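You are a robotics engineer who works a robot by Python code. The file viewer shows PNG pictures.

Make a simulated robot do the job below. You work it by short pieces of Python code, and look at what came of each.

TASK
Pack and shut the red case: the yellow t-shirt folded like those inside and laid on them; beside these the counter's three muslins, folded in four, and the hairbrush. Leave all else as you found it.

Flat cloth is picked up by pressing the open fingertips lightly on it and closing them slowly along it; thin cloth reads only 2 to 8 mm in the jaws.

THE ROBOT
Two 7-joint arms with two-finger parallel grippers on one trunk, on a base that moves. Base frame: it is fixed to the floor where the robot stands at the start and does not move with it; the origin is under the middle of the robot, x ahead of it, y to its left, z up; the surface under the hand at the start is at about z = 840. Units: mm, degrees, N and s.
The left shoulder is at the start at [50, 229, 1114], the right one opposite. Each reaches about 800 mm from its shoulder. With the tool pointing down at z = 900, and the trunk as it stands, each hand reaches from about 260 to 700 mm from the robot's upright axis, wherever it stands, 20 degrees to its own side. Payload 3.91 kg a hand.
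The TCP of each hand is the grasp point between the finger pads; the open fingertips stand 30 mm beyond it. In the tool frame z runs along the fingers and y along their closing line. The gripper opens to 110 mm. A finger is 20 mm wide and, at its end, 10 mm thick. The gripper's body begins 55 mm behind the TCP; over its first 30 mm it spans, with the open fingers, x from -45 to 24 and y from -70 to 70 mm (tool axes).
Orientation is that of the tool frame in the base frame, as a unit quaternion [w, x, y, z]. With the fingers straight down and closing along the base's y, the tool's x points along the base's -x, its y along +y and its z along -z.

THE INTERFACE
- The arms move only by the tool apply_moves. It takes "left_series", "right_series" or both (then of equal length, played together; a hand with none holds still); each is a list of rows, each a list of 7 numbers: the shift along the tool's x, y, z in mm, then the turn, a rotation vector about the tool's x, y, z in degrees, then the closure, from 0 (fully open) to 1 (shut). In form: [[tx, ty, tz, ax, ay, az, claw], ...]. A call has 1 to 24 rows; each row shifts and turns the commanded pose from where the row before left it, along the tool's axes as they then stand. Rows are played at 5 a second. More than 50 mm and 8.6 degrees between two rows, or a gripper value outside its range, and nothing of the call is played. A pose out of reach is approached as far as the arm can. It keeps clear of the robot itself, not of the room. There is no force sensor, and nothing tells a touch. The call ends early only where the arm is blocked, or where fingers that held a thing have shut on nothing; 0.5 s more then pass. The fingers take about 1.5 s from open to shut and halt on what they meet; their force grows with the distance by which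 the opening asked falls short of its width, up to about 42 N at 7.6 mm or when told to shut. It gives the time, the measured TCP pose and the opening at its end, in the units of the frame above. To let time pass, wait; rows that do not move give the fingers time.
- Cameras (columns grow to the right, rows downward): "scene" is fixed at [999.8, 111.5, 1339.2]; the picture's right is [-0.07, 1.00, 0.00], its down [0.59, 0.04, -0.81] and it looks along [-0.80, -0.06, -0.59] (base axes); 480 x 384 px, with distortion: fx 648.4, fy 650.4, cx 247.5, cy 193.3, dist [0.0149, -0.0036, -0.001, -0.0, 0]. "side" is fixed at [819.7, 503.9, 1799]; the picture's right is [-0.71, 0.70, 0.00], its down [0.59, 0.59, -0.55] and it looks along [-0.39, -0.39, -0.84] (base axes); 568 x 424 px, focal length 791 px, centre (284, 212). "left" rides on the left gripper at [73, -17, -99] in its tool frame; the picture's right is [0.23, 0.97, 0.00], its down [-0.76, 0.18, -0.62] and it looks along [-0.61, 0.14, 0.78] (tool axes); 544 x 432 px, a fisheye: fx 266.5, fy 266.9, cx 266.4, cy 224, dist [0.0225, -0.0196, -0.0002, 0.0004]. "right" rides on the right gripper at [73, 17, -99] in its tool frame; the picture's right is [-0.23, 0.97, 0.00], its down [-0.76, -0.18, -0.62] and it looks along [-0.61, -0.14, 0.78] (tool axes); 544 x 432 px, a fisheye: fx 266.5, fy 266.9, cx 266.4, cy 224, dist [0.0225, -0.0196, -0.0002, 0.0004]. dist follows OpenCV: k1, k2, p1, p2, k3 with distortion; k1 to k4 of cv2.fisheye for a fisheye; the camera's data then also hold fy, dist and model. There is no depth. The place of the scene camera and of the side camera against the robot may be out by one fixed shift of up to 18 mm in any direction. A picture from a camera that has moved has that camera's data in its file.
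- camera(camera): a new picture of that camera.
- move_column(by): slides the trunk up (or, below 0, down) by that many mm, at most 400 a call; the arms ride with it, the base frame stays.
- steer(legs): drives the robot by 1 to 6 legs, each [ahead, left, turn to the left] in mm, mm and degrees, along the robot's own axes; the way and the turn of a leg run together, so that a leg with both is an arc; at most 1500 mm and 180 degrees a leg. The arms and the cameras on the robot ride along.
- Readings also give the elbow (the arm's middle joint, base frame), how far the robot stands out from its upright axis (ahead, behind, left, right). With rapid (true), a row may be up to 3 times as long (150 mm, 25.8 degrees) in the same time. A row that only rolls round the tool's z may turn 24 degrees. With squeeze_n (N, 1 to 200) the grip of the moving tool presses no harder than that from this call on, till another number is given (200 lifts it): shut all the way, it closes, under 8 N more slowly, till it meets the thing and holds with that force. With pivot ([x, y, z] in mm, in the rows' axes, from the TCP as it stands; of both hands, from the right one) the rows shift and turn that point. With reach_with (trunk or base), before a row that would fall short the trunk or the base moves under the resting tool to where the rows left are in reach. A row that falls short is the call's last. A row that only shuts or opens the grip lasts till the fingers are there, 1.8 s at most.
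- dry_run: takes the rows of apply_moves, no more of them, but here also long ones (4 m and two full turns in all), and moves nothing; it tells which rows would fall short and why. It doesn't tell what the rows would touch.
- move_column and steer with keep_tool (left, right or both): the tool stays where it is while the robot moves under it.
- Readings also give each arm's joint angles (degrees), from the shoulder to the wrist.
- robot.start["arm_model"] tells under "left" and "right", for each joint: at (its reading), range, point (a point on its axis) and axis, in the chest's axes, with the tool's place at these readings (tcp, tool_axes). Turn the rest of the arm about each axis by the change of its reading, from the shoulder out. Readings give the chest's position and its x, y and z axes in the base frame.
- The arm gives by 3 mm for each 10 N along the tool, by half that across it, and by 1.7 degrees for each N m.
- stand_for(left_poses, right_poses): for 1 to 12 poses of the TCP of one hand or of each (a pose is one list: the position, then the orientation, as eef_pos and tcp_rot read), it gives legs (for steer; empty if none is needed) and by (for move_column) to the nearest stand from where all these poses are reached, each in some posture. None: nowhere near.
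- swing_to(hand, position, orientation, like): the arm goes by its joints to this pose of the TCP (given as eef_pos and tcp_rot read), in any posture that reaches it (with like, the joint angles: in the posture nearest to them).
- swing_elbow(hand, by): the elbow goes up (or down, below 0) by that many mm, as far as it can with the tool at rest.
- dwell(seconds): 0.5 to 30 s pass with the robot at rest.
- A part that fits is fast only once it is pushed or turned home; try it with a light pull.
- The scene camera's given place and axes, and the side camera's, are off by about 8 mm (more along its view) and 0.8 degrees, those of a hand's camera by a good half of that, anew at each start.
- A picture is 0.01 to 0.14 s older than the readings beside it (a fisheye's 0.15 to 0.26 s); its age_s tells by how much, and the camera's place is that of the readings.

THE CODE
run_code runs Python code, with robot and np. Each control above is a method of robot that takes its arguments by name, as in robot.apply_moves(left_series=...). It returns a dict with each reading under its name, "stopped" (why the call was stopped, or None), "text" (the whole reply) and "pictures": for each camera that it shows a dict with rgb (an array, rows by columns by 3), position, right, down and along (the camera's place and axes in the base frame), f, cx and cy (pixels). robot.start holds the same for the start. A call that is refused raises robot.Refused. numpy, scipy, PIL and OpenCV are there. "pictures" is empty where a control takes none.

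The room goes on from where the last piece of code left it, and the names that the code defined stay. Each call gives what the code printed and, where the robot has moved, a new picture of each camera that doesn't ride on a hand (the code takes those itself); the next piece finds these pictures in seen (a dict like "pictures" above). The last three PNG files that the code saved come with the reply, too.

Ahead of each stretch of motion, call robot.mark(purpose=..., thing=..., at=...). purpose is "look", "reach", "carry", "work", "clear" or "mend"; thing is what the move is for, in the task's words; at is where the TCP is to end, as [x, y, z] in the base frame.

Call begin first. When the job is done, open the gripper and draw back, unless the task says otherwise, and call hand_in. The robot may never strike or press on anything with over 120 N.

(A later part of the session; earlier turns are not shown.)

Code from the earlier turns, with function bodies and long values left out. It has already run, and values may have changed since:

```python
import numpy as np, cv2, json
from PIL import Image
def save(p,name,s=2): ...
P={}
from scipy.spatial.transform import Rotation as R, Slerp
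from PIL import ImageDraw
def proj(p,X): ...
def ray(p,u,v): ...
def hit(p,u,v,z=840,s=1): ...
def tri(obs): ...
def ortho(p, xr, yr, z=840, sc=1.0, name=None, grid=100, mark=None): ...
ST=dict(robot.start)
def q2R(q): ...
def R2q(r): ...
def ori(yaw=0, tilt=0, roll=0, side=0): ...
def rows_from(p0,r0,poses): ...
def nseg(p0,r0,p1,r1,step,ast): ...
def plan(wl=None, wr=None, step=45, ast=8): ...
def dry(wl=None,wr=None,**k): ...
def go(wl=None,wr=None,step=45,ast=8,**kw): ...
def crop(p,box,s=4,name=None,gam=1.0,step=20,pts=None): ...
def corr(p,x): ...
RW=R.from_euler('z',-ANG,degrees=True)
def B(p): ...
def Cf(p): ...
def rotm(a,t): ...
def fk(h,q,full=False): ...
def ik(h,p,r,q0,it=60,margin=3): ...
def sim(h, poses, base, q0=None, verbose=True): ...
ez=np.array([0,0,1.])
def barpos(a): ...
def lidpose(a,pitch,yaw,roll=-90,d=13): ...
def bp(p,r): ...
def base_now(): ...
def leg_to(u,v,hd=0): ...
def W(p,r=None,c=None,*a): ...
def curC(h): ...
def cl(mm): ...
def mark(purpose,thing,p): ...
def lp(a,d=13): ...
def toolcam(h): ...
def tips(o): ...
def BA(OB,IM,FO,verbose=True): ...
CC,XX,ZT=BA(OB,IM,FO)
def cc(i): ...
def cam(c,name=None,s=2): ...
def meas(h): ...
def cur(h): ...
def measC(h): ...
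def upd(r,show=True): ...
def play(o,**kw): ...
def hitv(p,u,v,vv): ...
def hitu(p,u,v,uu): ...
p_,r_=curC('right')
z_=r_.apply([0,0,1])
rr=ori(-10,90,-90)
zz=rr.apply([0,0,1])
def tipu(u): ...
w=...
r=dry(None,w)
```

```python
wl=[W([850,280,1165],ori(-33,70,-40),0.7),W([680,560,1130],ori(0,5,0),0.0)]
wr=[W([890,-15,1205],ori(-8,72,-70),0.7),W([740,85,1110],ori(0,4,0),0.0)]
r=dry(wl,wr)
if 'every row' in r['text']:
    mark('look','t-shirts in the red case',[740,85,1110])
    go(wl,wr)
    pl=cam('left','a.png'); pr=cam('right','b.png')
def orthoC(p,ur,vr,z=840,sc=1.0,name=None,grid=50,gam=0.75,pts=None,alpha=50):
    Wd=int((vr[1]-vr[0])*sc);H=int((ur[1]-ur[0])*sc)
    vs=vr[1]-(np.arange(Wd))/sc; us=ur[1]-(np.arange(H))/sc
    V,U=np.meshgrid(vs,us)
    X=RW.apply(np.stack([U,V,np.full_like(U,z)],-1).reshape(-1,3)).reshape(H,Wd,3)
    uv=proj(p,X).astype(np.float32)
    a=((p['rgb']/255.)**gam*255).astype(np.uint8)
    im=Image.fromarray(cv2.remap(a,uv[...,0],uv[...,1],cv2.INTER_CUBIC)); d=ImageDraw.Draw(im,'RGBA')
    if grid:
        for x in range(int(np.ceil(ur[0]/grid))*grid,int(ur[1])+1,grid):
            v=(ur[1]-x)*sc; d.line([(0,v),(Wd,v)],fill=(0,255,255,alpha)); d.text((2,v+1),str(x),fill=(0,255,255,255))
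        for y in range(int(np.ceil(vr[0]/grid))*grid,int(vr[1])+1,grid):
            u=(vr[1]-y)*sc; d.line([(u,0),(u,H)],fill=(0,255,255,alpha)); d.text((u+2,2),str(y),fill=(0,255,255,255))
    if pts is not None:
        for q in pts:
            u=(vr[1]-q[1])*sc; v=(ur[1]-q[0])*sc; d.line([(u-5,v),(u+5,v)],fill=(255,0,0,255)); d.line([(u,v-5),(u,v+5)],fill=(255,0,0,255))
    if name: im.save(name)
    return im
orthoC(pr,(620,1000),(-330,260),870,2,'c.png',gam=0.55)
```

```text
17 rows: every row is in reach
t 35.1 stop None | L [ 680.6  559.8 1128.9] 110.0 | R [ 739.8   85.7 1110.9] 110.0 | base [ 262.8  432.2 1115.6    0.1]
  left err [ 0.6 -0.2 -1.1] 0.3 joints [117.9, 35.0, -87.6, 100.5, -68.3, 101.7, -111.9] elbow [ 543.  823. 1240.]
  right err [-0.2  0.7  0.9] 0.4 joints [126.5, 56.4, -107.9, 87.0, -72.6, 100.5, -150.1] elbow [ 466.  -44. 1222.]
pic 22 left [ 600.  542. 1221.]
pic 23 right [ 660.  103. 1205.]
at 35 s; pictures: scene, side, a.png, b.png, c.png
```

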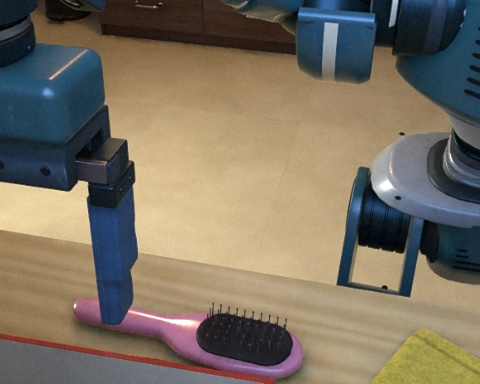

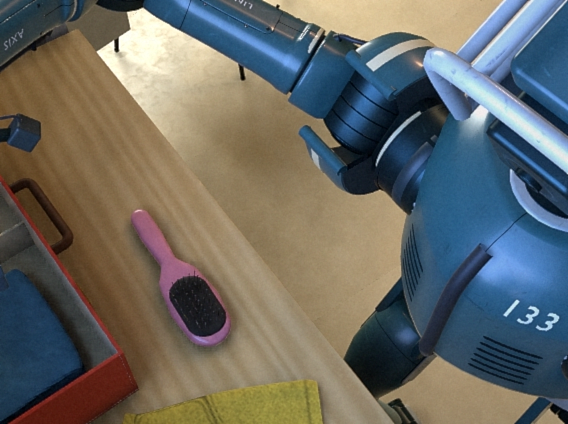

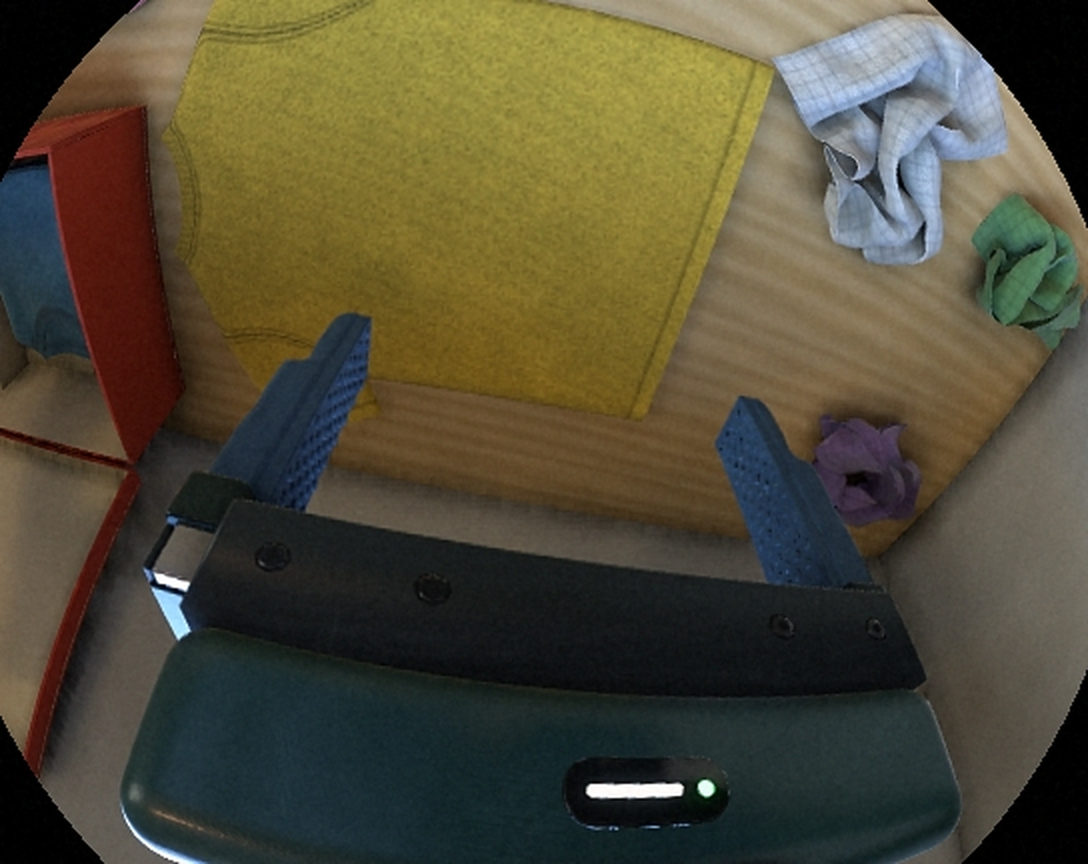

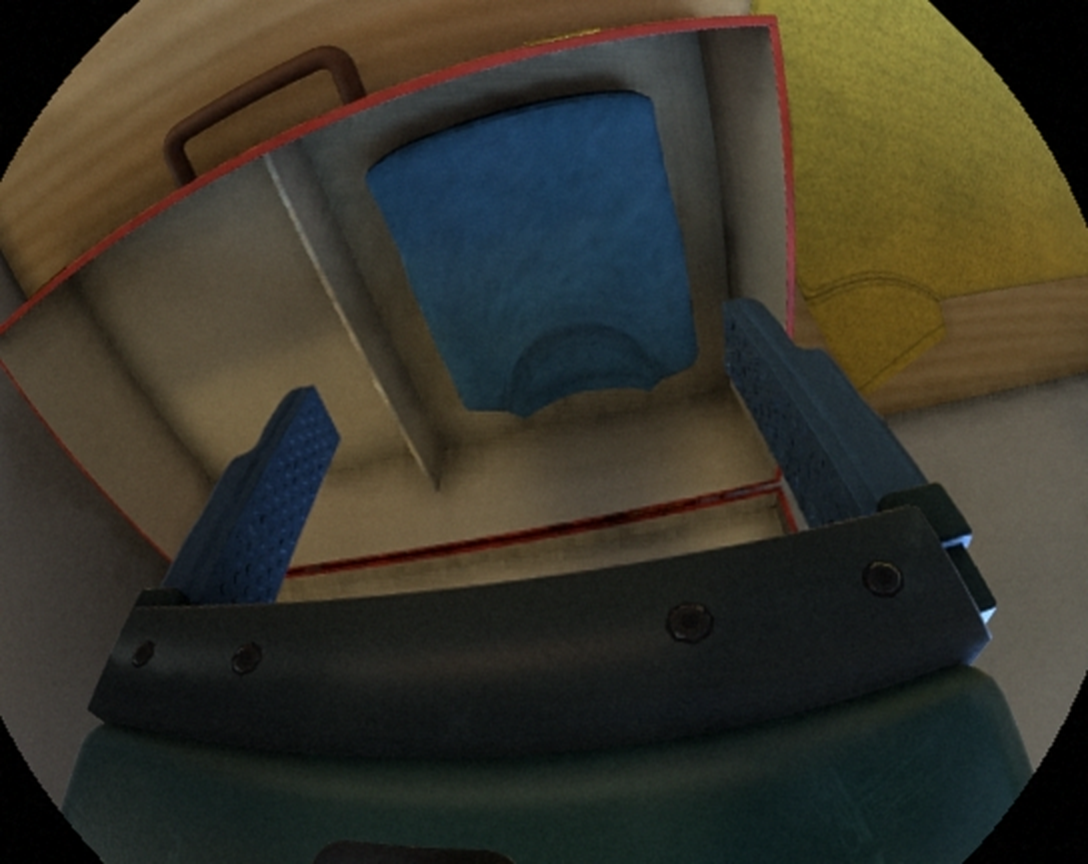

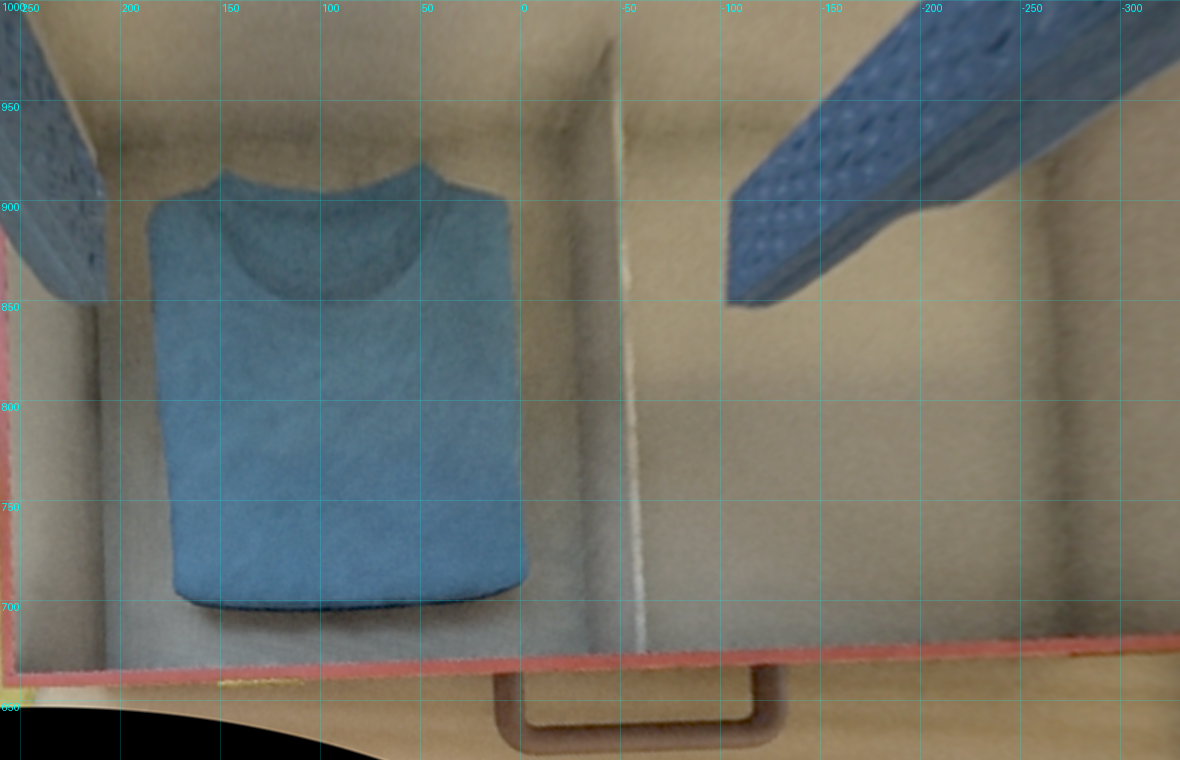

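```python
S3=dict(seen); sd=corr(S3['side'],CC['side'])
for n,o in [('near right',[(cc(23),184,88),(cc(13),40,146.5),(sd,18,269)]),('collar R',[(cc(23),263,209),(cc(13),136.5,74.5)]),('far right',[(cc(23),232,204),(cc(13),127,94)]),('near left',[(cc(23),325,49),(sd,83,367)])]:
    X,e=tri(o); print(n,Cf(X).round(1),e)
for n,uv,z in [('FL rim',(388,8),953),('BL rim',(390,241),953),('FR rim',(0,168),953),('div F',(133,77),900),('div B',(219,244),900)]: print(n,Cf(hit(cc(23),*uv,z)).round(1))
orthoC(cc(22),(450,1050),(200,1180),841,1.4,'a.png')
a=orthoC(cc(3),(700,1050),(200,760),841,1.4); b=orthoC(corr(P['left'],CC['left']),(440,700),(200,760),841,1.4); c=orthoC(cc(1),(440,1050),(200,760),841,1.4)
M=Image.new('RGB',(a.width*2,854)); M.paste(a,(0,0)); M.paste(b,(0,490)); M.paste(c,(a.width,0)); M.save('b.png')
crop(sd,(0,240,160,424),5,'c.png',0.55)
```

```text
near right [712.2   2.2 879.8] [1.1, 1.0, 2.1]
collar R [918.2  50.7 877.6] [3.1, 3.1]
far right [897.9   7.5 879.3] [4.3, 4.3]
near left [706.8 171.1 876.7] [3.0, 3.0]
FL rim [660.1 220.1 953. ]
BL rim [952.7 226.2 953. ]
FR rim [ 682.7 -289.   953. ]
div F [674.2 -44.6 900. ]
div B [949.5 -29.8 900. ]
at 35 s; pictures: a.png, b.png, c.png
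```

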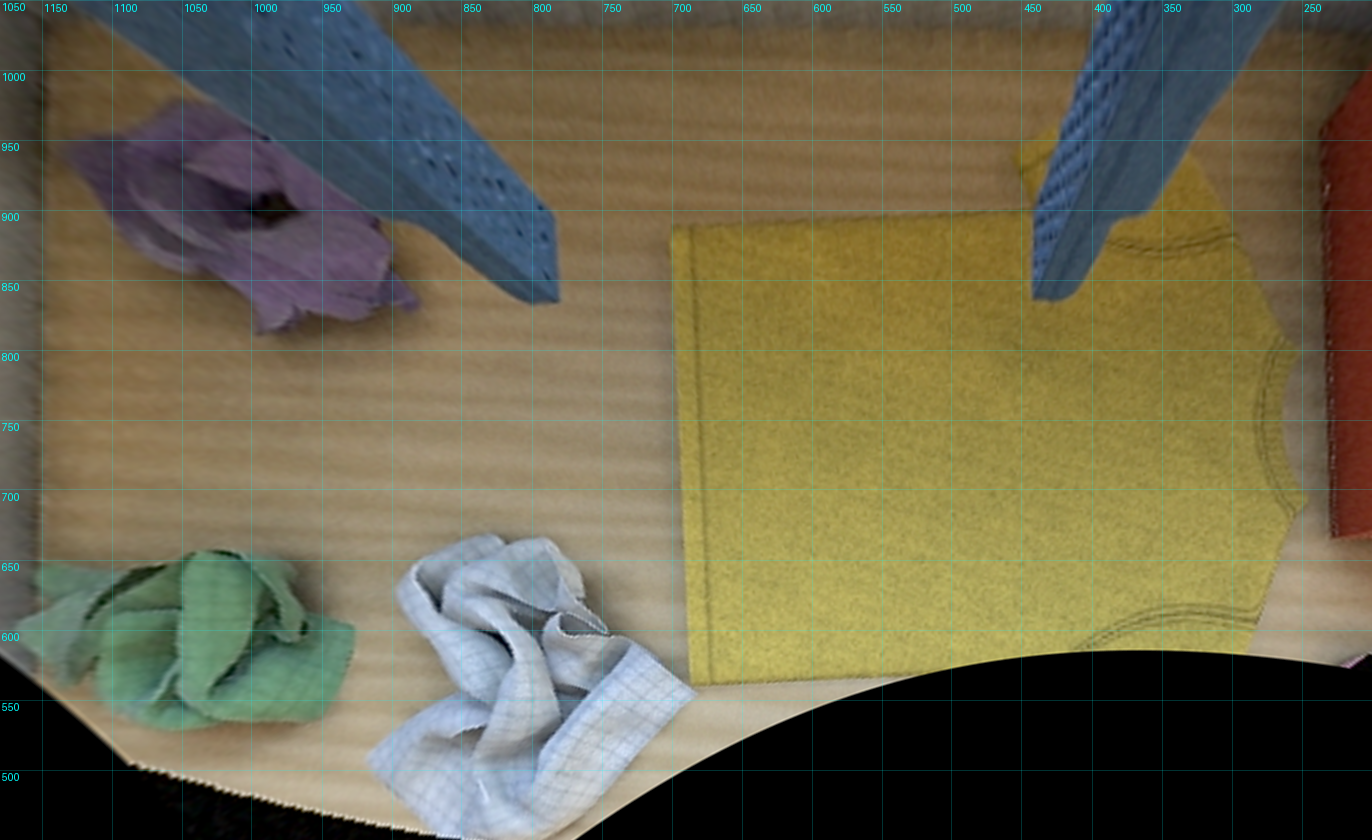

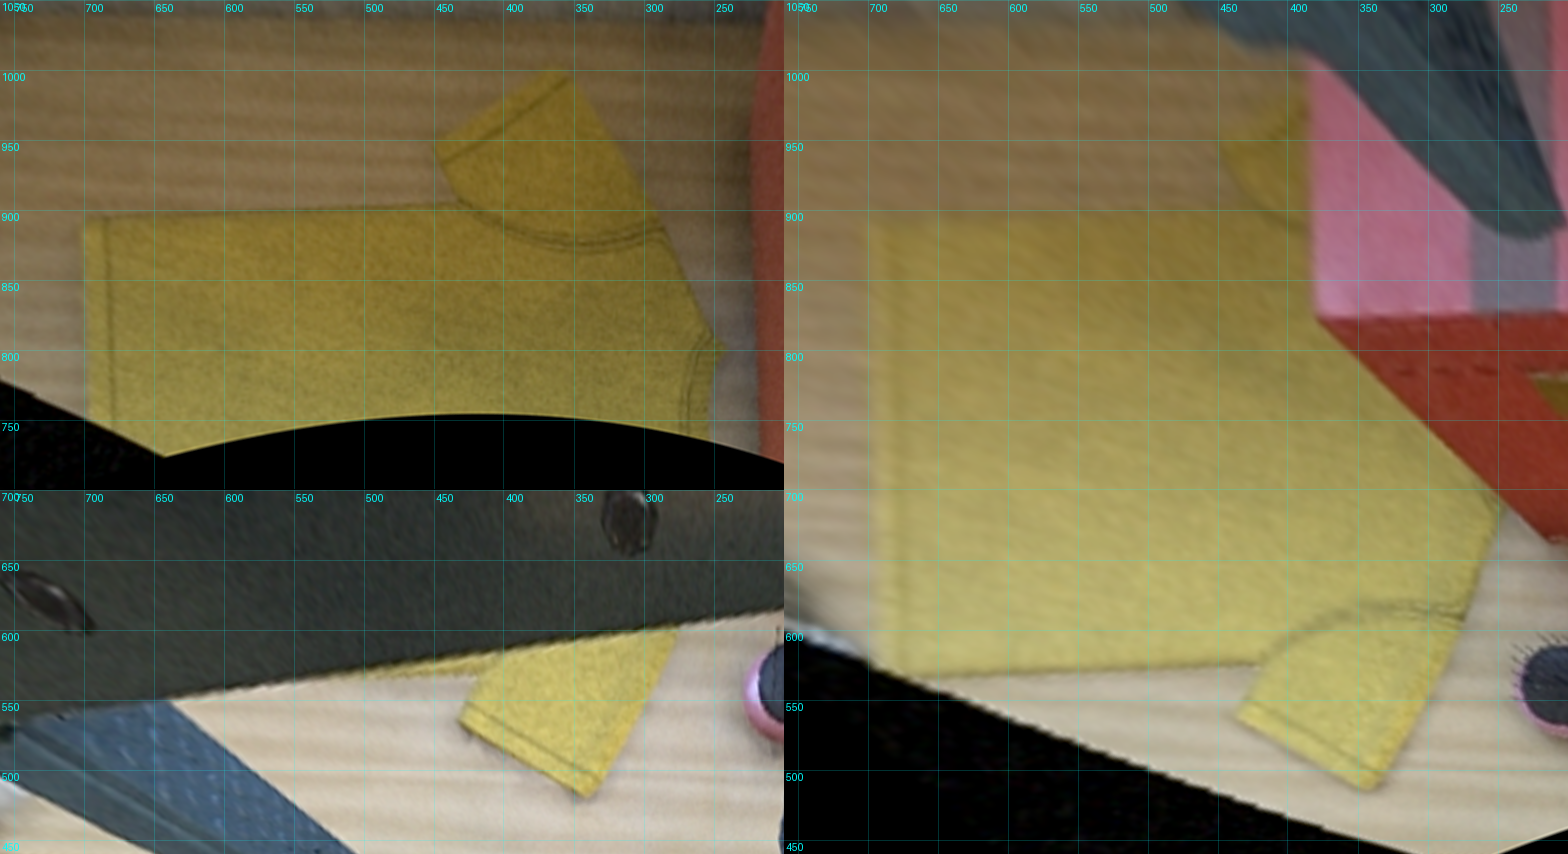

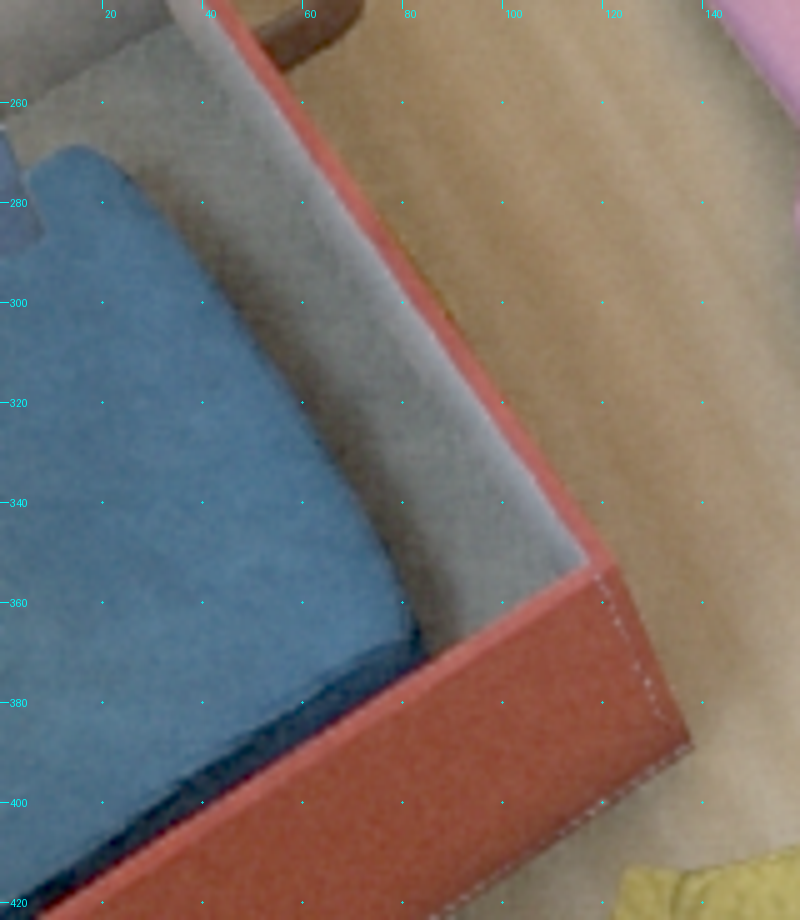

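```python
SO=np.array([727,692.5,840]); sa=np.array([0.9991,0.042,0]); sl=np.array([0.042,-0.9991,0]); SY=2.4
def sh(a,l,z=0): return SO+a*sa+l*sl+z*ez
def tosh(p): d=np.array([p[0],p[1],840])-SO; return np.round([d@sa,d@sl])
for n,p in dict(fA=(1004,364),fB=(946,452),nA=(483,342),nB=(538,436),fs=(884,290),ns=(605,278),fc=(802,250),nc=(690,249),fp=(904,434),np_=(574,422),fh=(891,701),nh=(563,684)).items(): print(n,tosh(p),end='; ')
print()
def tip2tcp(p,r):
    # p: centre of the fingertips' end in plan, z of their lowest edge
    z=r.apply([0,0,1]); x=r.apply([1,0,0]); y=r.apply([0,1,0])
    return np.array(p,float)-30*z+ez*(10*abs(x[2])+10*abs(y[2]))
def T(p,r,c=None,*a): return W(tip2tcp(p,r),r,c,*a)
def tipnow(h,m=True):
    p,r=measC(h) if m else curC(h); z=r.apply([0,0,1]); x=r.apply([1,0,0]); y=r.apply([0,1,0])
    return p+30*z-ez*(10*abs(x[2])+10*abs(y[2]))
def boxd(p,lo,hi): return np.linalg.norm(np.maximum(0,np.maximum(np.array(lo)-p,p-np.array(hi))),axis=-1)
def check(o,verbose=False):
    b=base_now(); Rb=R.from_euler('z',b[3],degrees=True); S={}
    for h in ('left','right'):
        q=np.array(ST[h+'_joint angles']); seq=o.get(h,None); S[h]=[]
        n=len(list(o.values())[0]); worst=(1e9,0); wl_=1e9; ww=1e9; me=0
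        for i in range(n):
            if seq is not None:
                p,r,c=seq[i]; q,e,el=ik(h,Rb.inv().apply(Cf(p)-np.array(b[:3])),Rb.inv()*RW.inv()*r,q); me=max(me,e)
            Tt,A,pts,ax=fk(h,q,True); f=lambda x: Rb.apply(x)+np.array(b[:3])
            arm=np.vstack([np.linspace(pts[1],pts[3],6),np.linspace(pts[3],pts[5],8),np.linspace(pts[5],Tt-100*A[:,2],3)])
            body=np.array([Tt+A@np.array(x) for x in [(xx,yy,zz) for xx in(-45,24) for yy in(-70,0,70) for zz in(-55,-105)]+[(88,17*(1 if h=='right' else -1)+s,-99+t) for s in(-15,15) for t in(-20,15)]])
            arm=f(arm); body=f(body); S[h].append((arm,body))
            d=min(boxd(arm,(660,-315,840),(978,228,956)).min()-48,boxd(body,(660,-315,840),(978,228,956)).min())
            if d<worst[0]: worst=(d,i)
            wl_=min(wl_,boxd(arm,(960,-315,950),(1040,228,1290)).min()-48,boxd(body,(960,-315,950),(1040,228,1290)).min())
            ww=min(ww,(1150-arm[:,1]).min()-55,(1150-body[:,1]).min(),(body[:,2]-840).min())
        if seq is not None: print(h,'ik %.1f case %.0f (row %d) lid %.0f wall/counter %.0f'%(me,worst[0],worst[1],wl_,ww),'q',q.round())
    dm=min((min(np.linalg.norm(a[0][6:,None]-c[0][None,6:],axis=-1).min()-96,np.linalg.norm(a[1][:,None]-c[1][None],axis=-1).min(),np.linalg.norm(a[0][6:,None]-c[1][None],axis=-1).min()-48,np.linalg.norm(a[1][:,None]-c[0][None,6:],axis=-1).min()-48),i) for i,(a,c) in enumerate(zip(S['left'],S['right'])))
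    print('hands apart %.0f (row %d)'%dm)
def test(wl=None,wr=None,**k):
    check(plan(wl,wr,**k)); return 'every row' in dry(wl,wr,**k)['text']
FA=np.array([1004,364,840.]); FB=np.array([946,452,840.]); cd=(FB-FA)/np.linalg.norm(FB-FA); co=np.array([cd[1],-cd[0],0])
gR=FA+cd*42-co*13; gL=sh(151,30)
print(gR,tosh(gR),gL)
rR=ori(33,36); rL=ori(2.4,22)
wl=[T(gL+[0,0,45],rL,cl(46)),T(gL+[0,0,0],rL,cl(46))]
wr=[T(gR+[-15,-5,130],rR,cl(46)),T(gR+[0,0,0],rR,cl(46))]
test(wl,wr)
```

```text
fA [263. 340.]; fB [209. 249.]; nA [-259.  340.]; nB [-200.  248.]; fs [140. 409.]; ns [-139.  409.]; fc [ 56. 445.]; nc [-56. 442.]; fp [166. 266.]; np_ [-164.  264.]; fh [164.  -2.]; nh [-164.    2.]; 
[970.03238213 391.91417089 840.        ] [230. 311.] [879.1241 668.869  840.    ]
left ik 0.3 case 334 (row 2) lid 350 wall/counter 74 q [  90.   40. -102.   81. -105.   63. -130.]
right ik 4.0 case 51 (row 11) lid 33 wall/counter 45 q [  87.   13. -105.   53.  -90.   40. -169.]
hands apart 157 (row 11)
12 rows: every row is in reach
at 35 s; pictures: scene, side
```

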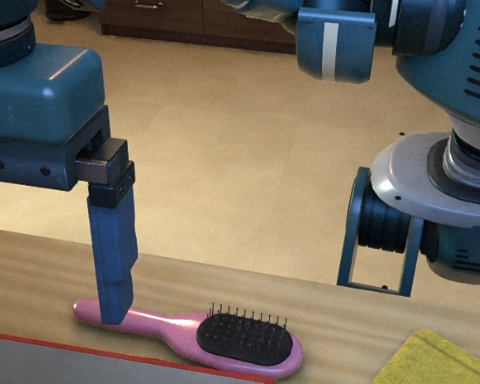

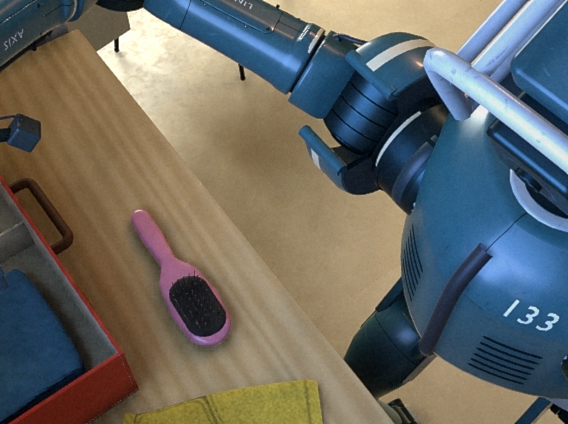

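```python
rR=ori(26,35); rL=ori(2.4,22)
wl=[T([800,630,960],ori(2,15),cl(70)),T(gL+[0,0,22],rL,cl(46))]
wr=[T([860,345,1010],ori(15,22),cl(70)),T(gR+[0,0,22],rR,cl(46))]
if test(wl,wr):
    mark('reach','yellow t-shirt',tip2tcp(gR,rR))
    go(wl,wr)
    pl=cam('left','a.png'); pr=cam('right','b.png')
    def tipsC(h,o=None):
        p,r=measC(h); o=ST[h+'_opening'] if o is None else o
        return [p+r.apply([x,s*y,30]) for x in(10,-10) for y in(o/2,o/2+10) for s in(1,-1)]
    a=orthoC(pl,(800,960),(590,760),841,4,grid=20,pts=tipsC('left')); b=orthoC(pr,(880,1040),(310,480),841,4,grid=20,pts=tipsC('right'))
    def side(ims,name):
        M=Image.new('RGB',(sum(i.width for i in ims),max(i.height for i in ims))); x=0
        for i in ims: M.paste(i,(x,0)); x+=i.width
        M.save(name)
    side([a,b],'c.png')
```

```text
left ik 0.0 case 334 (row 3) lid 352 wall/counter 96 q [  92.   40. -102.   82. -104.   65. -131.]
right ik 0.1 case 59 (row 11) lid 75 wall/counter 71 q [  90.   11. -107.   53.  -92.   44. -159.]
hands apart 151 (row 6)
12 rows: every row is in reach
t 38.0 stop None | L [868.6 667.5 892.3] 45.5 | R [954.3 384.8 893.3] 45.8 | base [ 262.8  432.2 1115.1    0.1]
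  left err [ 0.7 -0.9 -1.3] 0.2 joints [91.2, 39.5, -100.5, 81.0, -104.1, 65.3, -131.7] elbow [ 560.  843. 1117.]
  right err [-0.3  0.4  1. ] 0.1 joints [90.5, 11.0, -106.8, 52.1, -90.7, 43.6, -159.9] elbow [ 620.  163. 1112.]
pic 24 left [765. 646. 956.]
pic 25 right [842. 350. 932.]
at 38 s; pictures: scene, side, a.png, b.png, c.png
```

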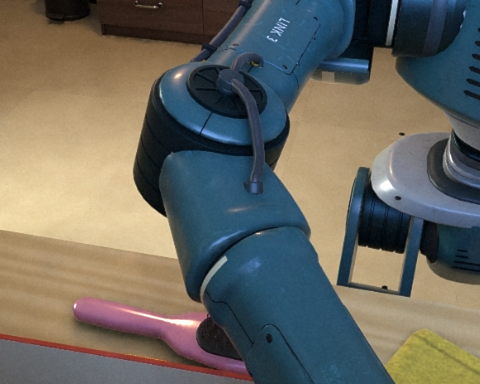

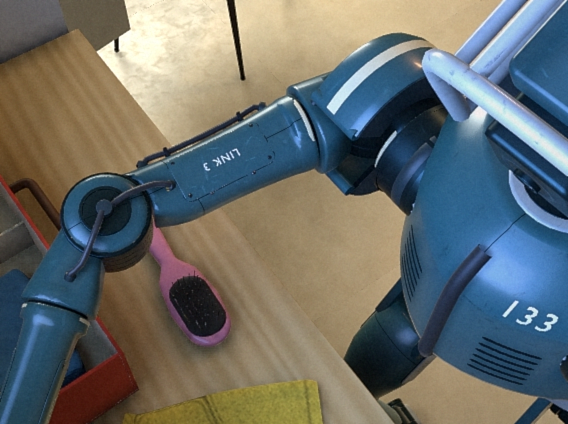

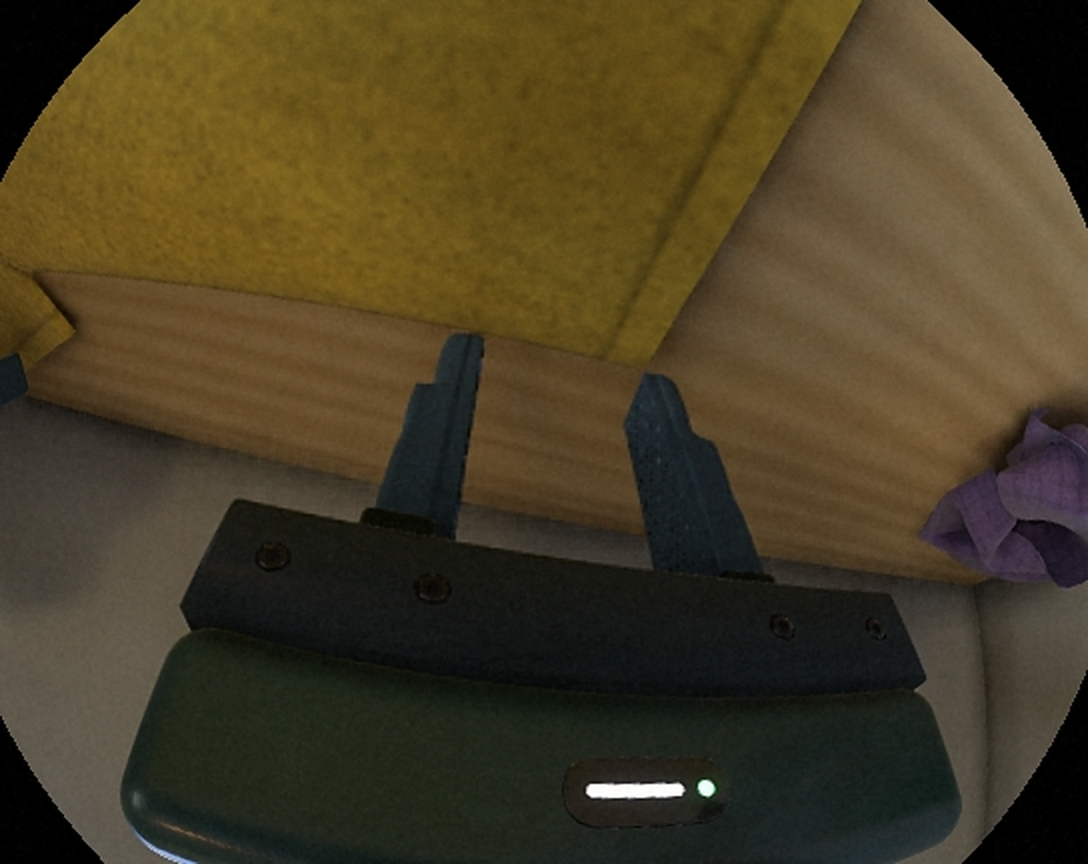

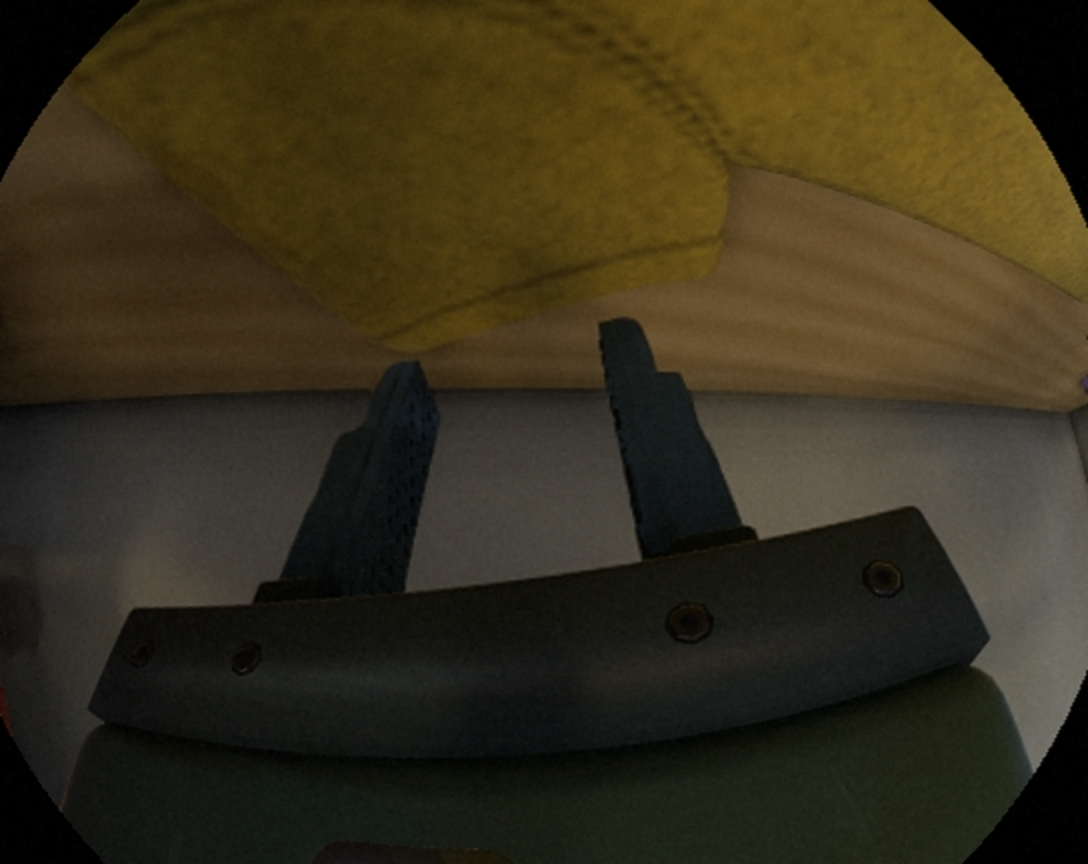

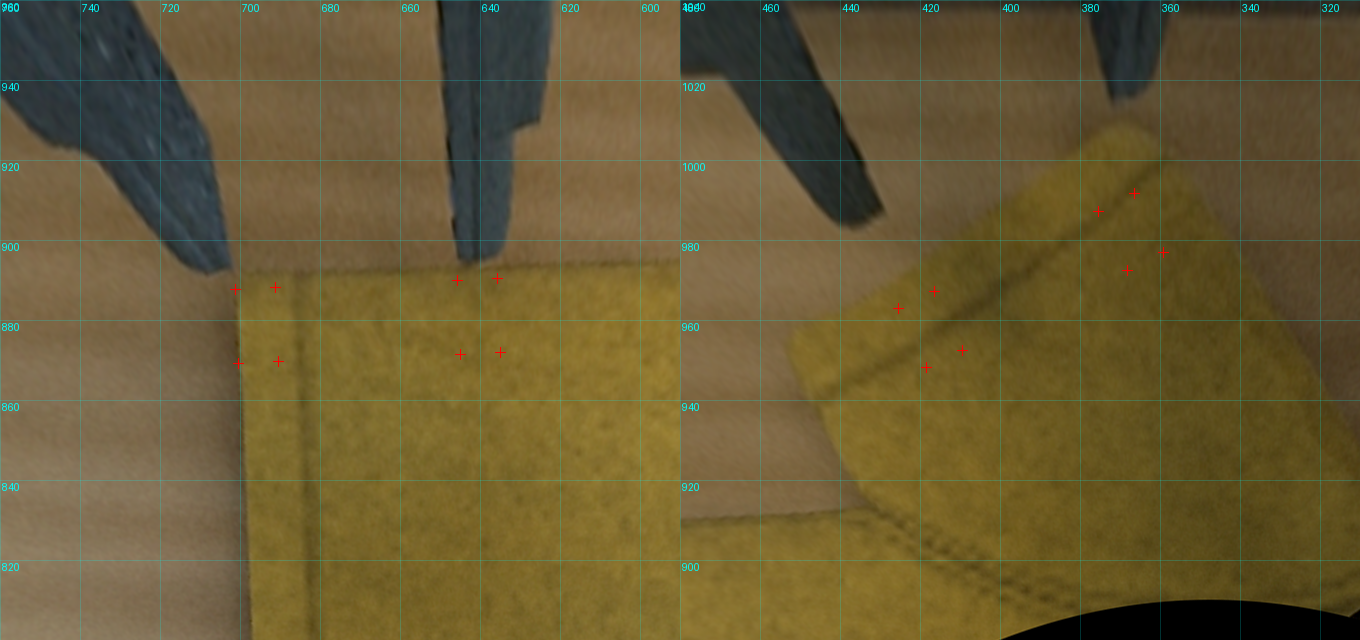

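```python
def zerr(h): return (meas(h)[0]-cur(h)[0])[2]
def touch(tg,z0=843,thr=1.2,dz=2,zmin=829):
    # tg: hand -> (xy, rot, claw). lowers until the arm gives by thr
    base={h:zerr(h) for h in tg}; z={h:(z0[h] if isinstance(z0,dict) else z0) for h in tg}; done={h:False for h in tg}
    while True:
        w={h:[T([tg[h][0][0],tg[h][0][1],z[h]],tg[h][1],tg[h][2],12)] for h in tg}
        o=plan(w.get('left'),w.get('right'))
        import io,contextlib
        with contextlib.redirect_stdout(io.StringIO()): play(o)
        for h in tg:
            e=zerr(h)-base[h]; print(h,'cmd',z[h],'give %.1f'%e,'tip',tipnow(h).round(1),end=' | ')
            if e>=thr or z[h]<=zmin: done[h]=True
            if not done[h]: z[h]-=dz
        print()
        if all(done.values()): return z
gR=gR+co*7; gL=gL+sa*3
zz=touch({'left':(gL,rL,cl(46)),'right':(gR,rR,cl(46))},z0=843)
pl=cam('left','a.png'); pr=cam('right','b.png')
```

```text
left cmd 843 give 0.2 tip [882.1 668.7 841.9] | right cmd 843 give 1.0 tip [975.4 397.  845. ] | 
left cmd 841 give 0.9 tip [881.9 668.4 840.6] | right cmd 841 give 2.7 tip [975.6 397.1 844.7] | 
left cmd 839 give 2.6 tip [882.3 668.5 840.3] | right cmd 841 give 2.8 tip [975.5 397.1 844.8] | 
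pic 26 left [767. 646. 936.]
pic 27 right [848. 354. 914.]
at 40 s; pictures: scene, side, a.png, b.png
```

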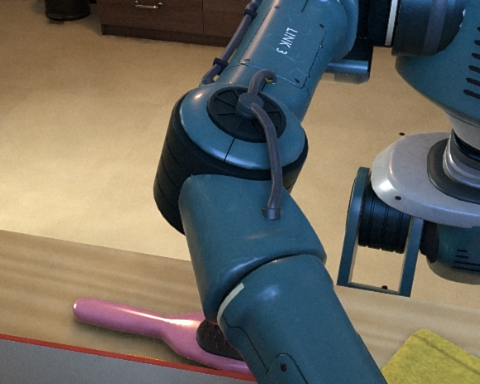

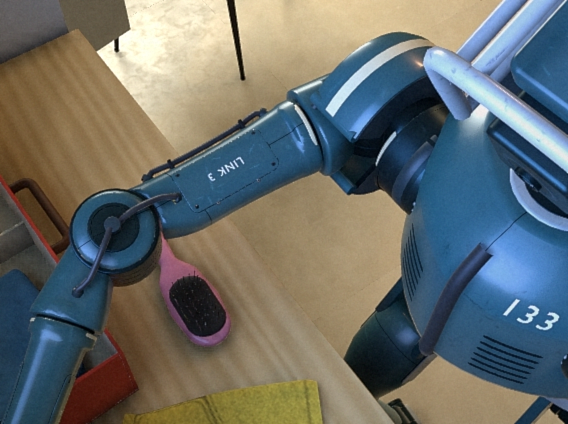

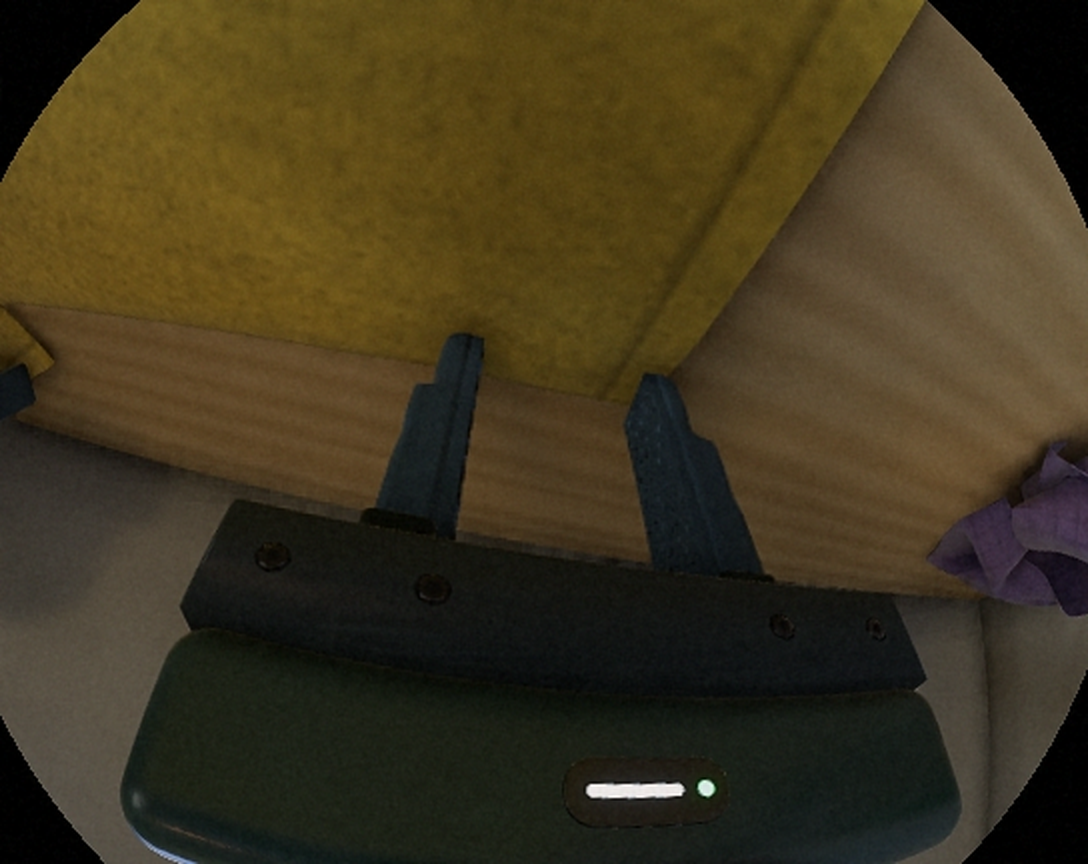

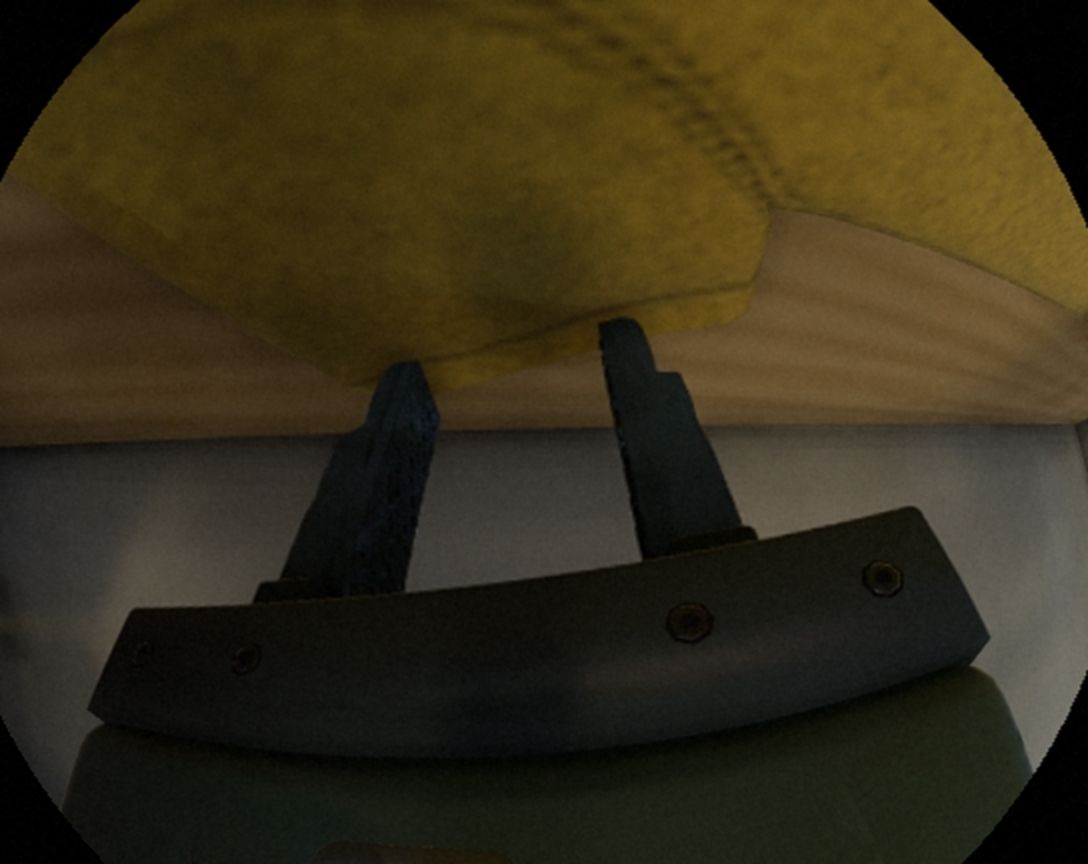

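```python
gL2=gL+sl*14
go([T([gL2[0],gL2[1],839.6],rL,1.0,-9),W(None,None,None,-2)],[T([gR[0],gR[1],841.6],rR,1.0,-9),W(None,None,None,-2)],squeeze_n=200)
pl=cam('left','a.png'); pr=cam('right','b.png')
```

```text
t 42.0 stop None | L [871.6 654.3 871.8] 3.1 | R [959.7 389.9 874.9] 4.3 | base [ 262.8  432.2 1115.1    0.1]
  left err [ 0.1 -0.2  0.6] 0.3 joints [89.0, 37.1, -100.9, 79.4, -105.9, 63.2, -130.0] elbow [ 568.  833. 1107.]
  right err [-0.7  1.7  3. ] 0.4 joints [87.9, 8.8, -106.5, 48.0, -90.6, 42.0, -162.1] elbow [ 621.  176. 1098.]
pic 28 left [767. 633. 935.]
pic 29 right [847. 354. 913.]
at 42 s; pictures: scene, side, a.png, b.png
```

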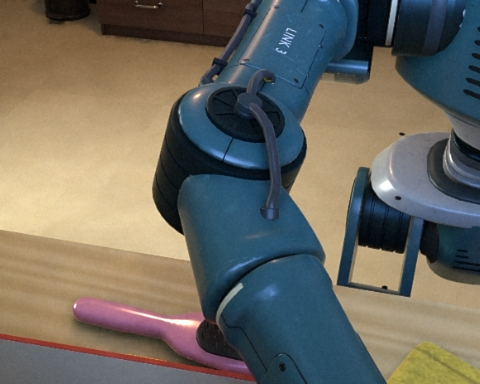

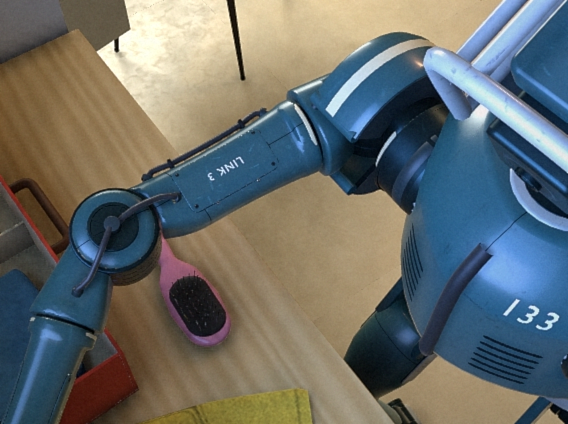

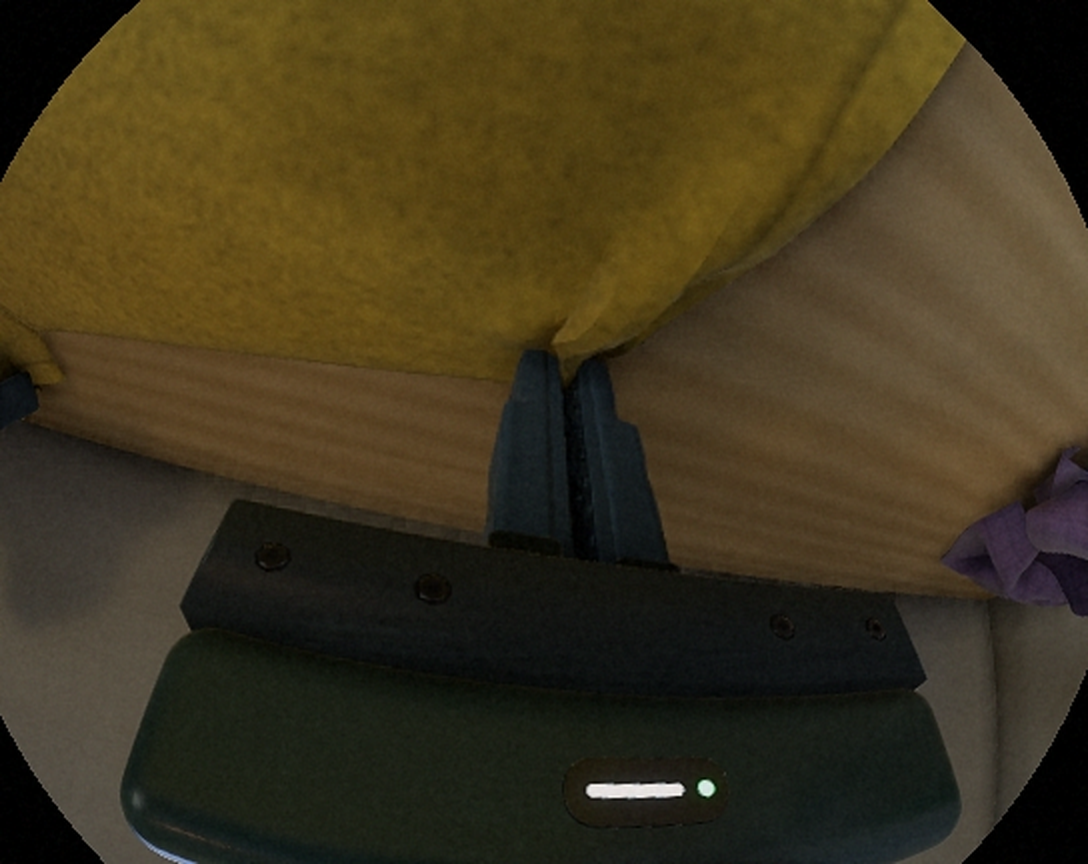

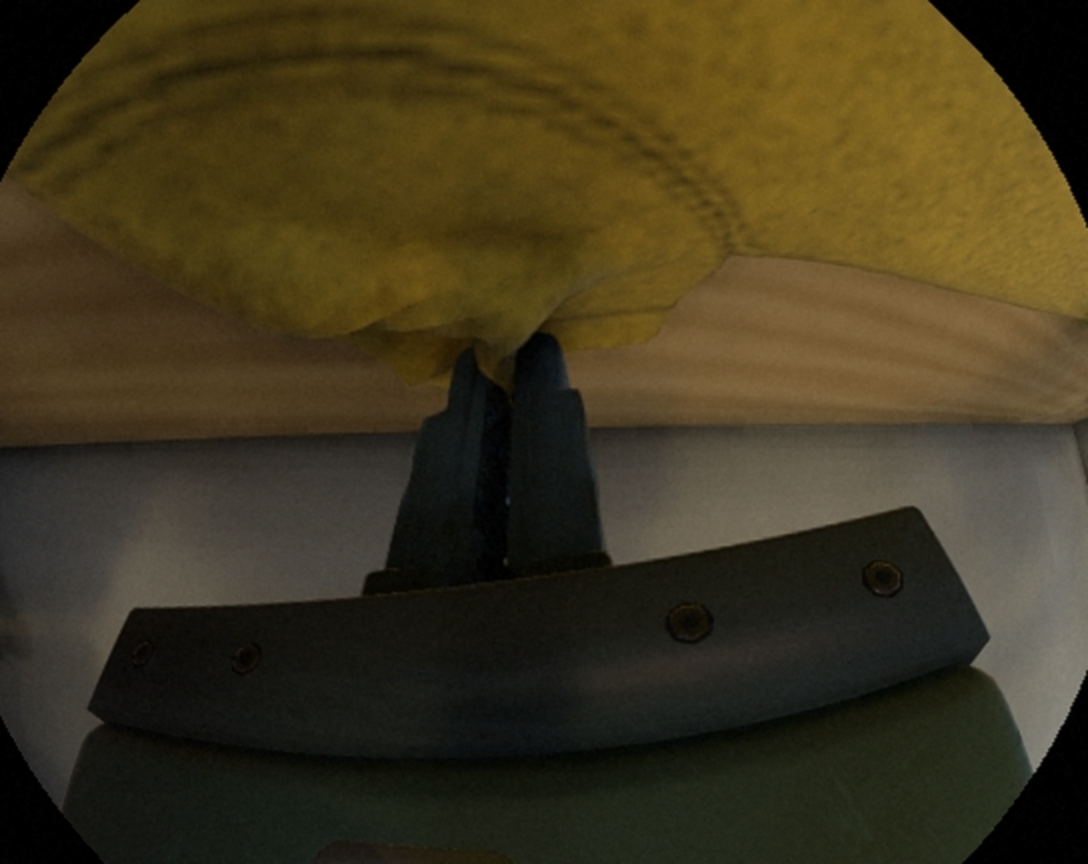

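```python
sc=corr(seen['scene'],CC['scene']); sd=corr(seen['side'],CC['side'])
print('near sleeve tip',Cf(hit(sc,427,342,841)).round(),Cf(hit(sd,308,389,841)).round())
print('far armpit',Cf(hit(cc(27),771/2,208/2,841)).round(),'->',Cf(hit(cc(29),733/2,254/2,841)).round())
a=orthoC(pl,(700,960),(420,760),841,2,grid=20,pts=tipsC('left')); b=orthoC(pr,(800,1040),(240,560),841,2,grid=20,pts=tipsC('right'))
side([a,b],'c.png')
```

```text
near sleeve tip [503. 344. 841.] [498. 342. 841.]
far armpit [914. 438. 841.] -> [930. 439. 841.]
at 42 s; pictures: c.png
```

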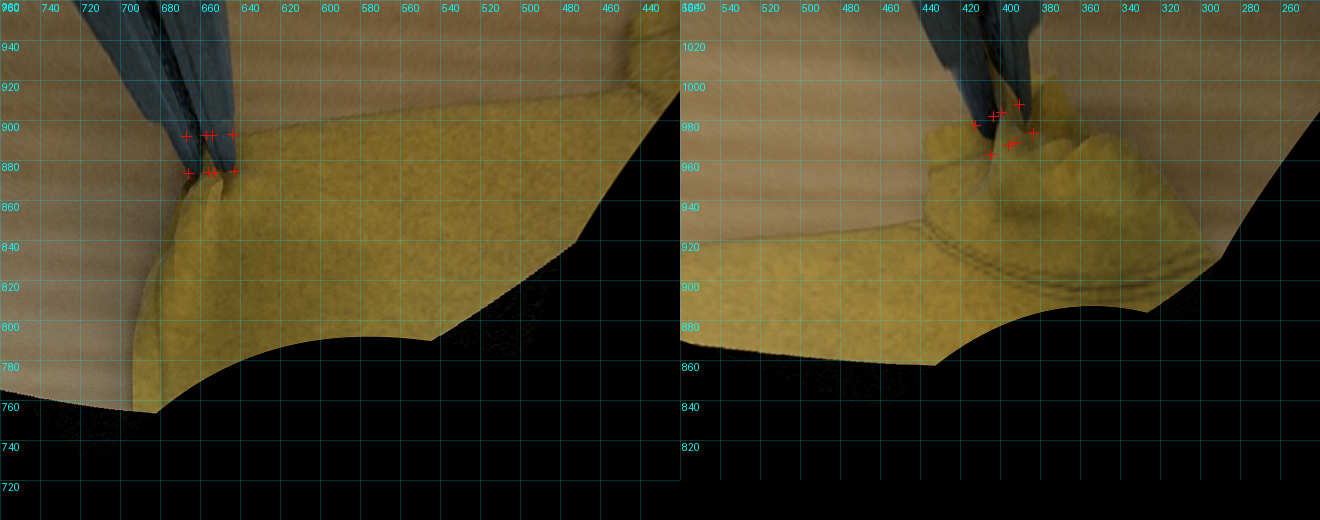

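```python
def setframe(o,yaw):
    global SO,sa,sl,SY
    SO=np.array([o[0],o[1],840.]); SY=yaw; c,s=np.cos(np.radians(yaw)),np.sin(np.radians(yaw)); sa=np.array([c,s,0]); sl=np.array([s,-c,0])
setframe((728,692),5.7)
aL,lL=tosh(tipnow('left')); aR,lR=tosh(tipnow('right')); print(aL,lL,aR,lR)
def arc(a0,a1,l0,l1,h,z0,z1,ro0,ro1,n=12):
    out=[]
    for i in range(1,n+1):
        f=i/n; th=np.pi*f; s=(1-np.cos(th))/2
        o=[ro0[k]+(ro1[k]-ro0[k])*f for k in range(len(ro0))]
        out.append(T(sh(a0+(a1-a0)*s,l0+(l1-l0)*s,z0+(z1-z0)*f+h*np.sin(th)),ori(*o),None,-1))
    return out
wl=arc(aL,26,lL,lL-2,46,1,12,(2.4,22),(5.7,32))
wr=arc(aR,-48,lR,312,112,4,17,(26,35),(-14,35))
if test(wl,wr):
    mark('work','yellow t-shirt',Cf(wr[-1][0]))
    go(wl,wr)
    pl=cam('left','a.png'); pr=cam('right','b.png')
    a=orthoC(pl,(620,920),(420,760),843,2,grid=20,pts=[sh(88,l) for l in range(0,450,50)]); b=orthoC(pr,(620,960),(220,560),843,2,grid=20,pts=[sh(88,l) for l in range(0,450,50)])
    side([a,b],'c.png')
```

```text
150.0 52.0 217.0 318.0
left ik 0.3 case 338 (row 11) lid 364 wall/counter 67 q [  91.   53. -105.  120. -130.   71.  -97.]
right ik 0.0 case 70 (row 0) lid 83 wall/counter 66 q [ 107.   13. -120.  118. -119.   77.  -55.]
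hands apart 106 (row 11)
12 rows: every row is in reach
t 45.0 stop None | L [742.9 642.  882.4] 3.1 | R [694.4 381.9 889.6] 4.2 | base [ 262.8  432.2 1114.9    0.1]
  left err [-0.1 -1.3 -0.3] 0.3 joints [91.5, 52.1, -106.0, 119.5, -129.2, 70.1, -97.2] elbow [ 515.  894. 1115.]
  right err [-0.2  1.   2.3] 0.2 joints [107.4, 13.4, -120.4, 117.3, -118.8, 76.6, -54.8] elbow [ 607.  149. 1197.]
pic 30 left [631. 614. 927.]
pic 31 right [585. 426. 928.]
at 45 s; pictures: scene, side, a.png, b.png, c.png
```

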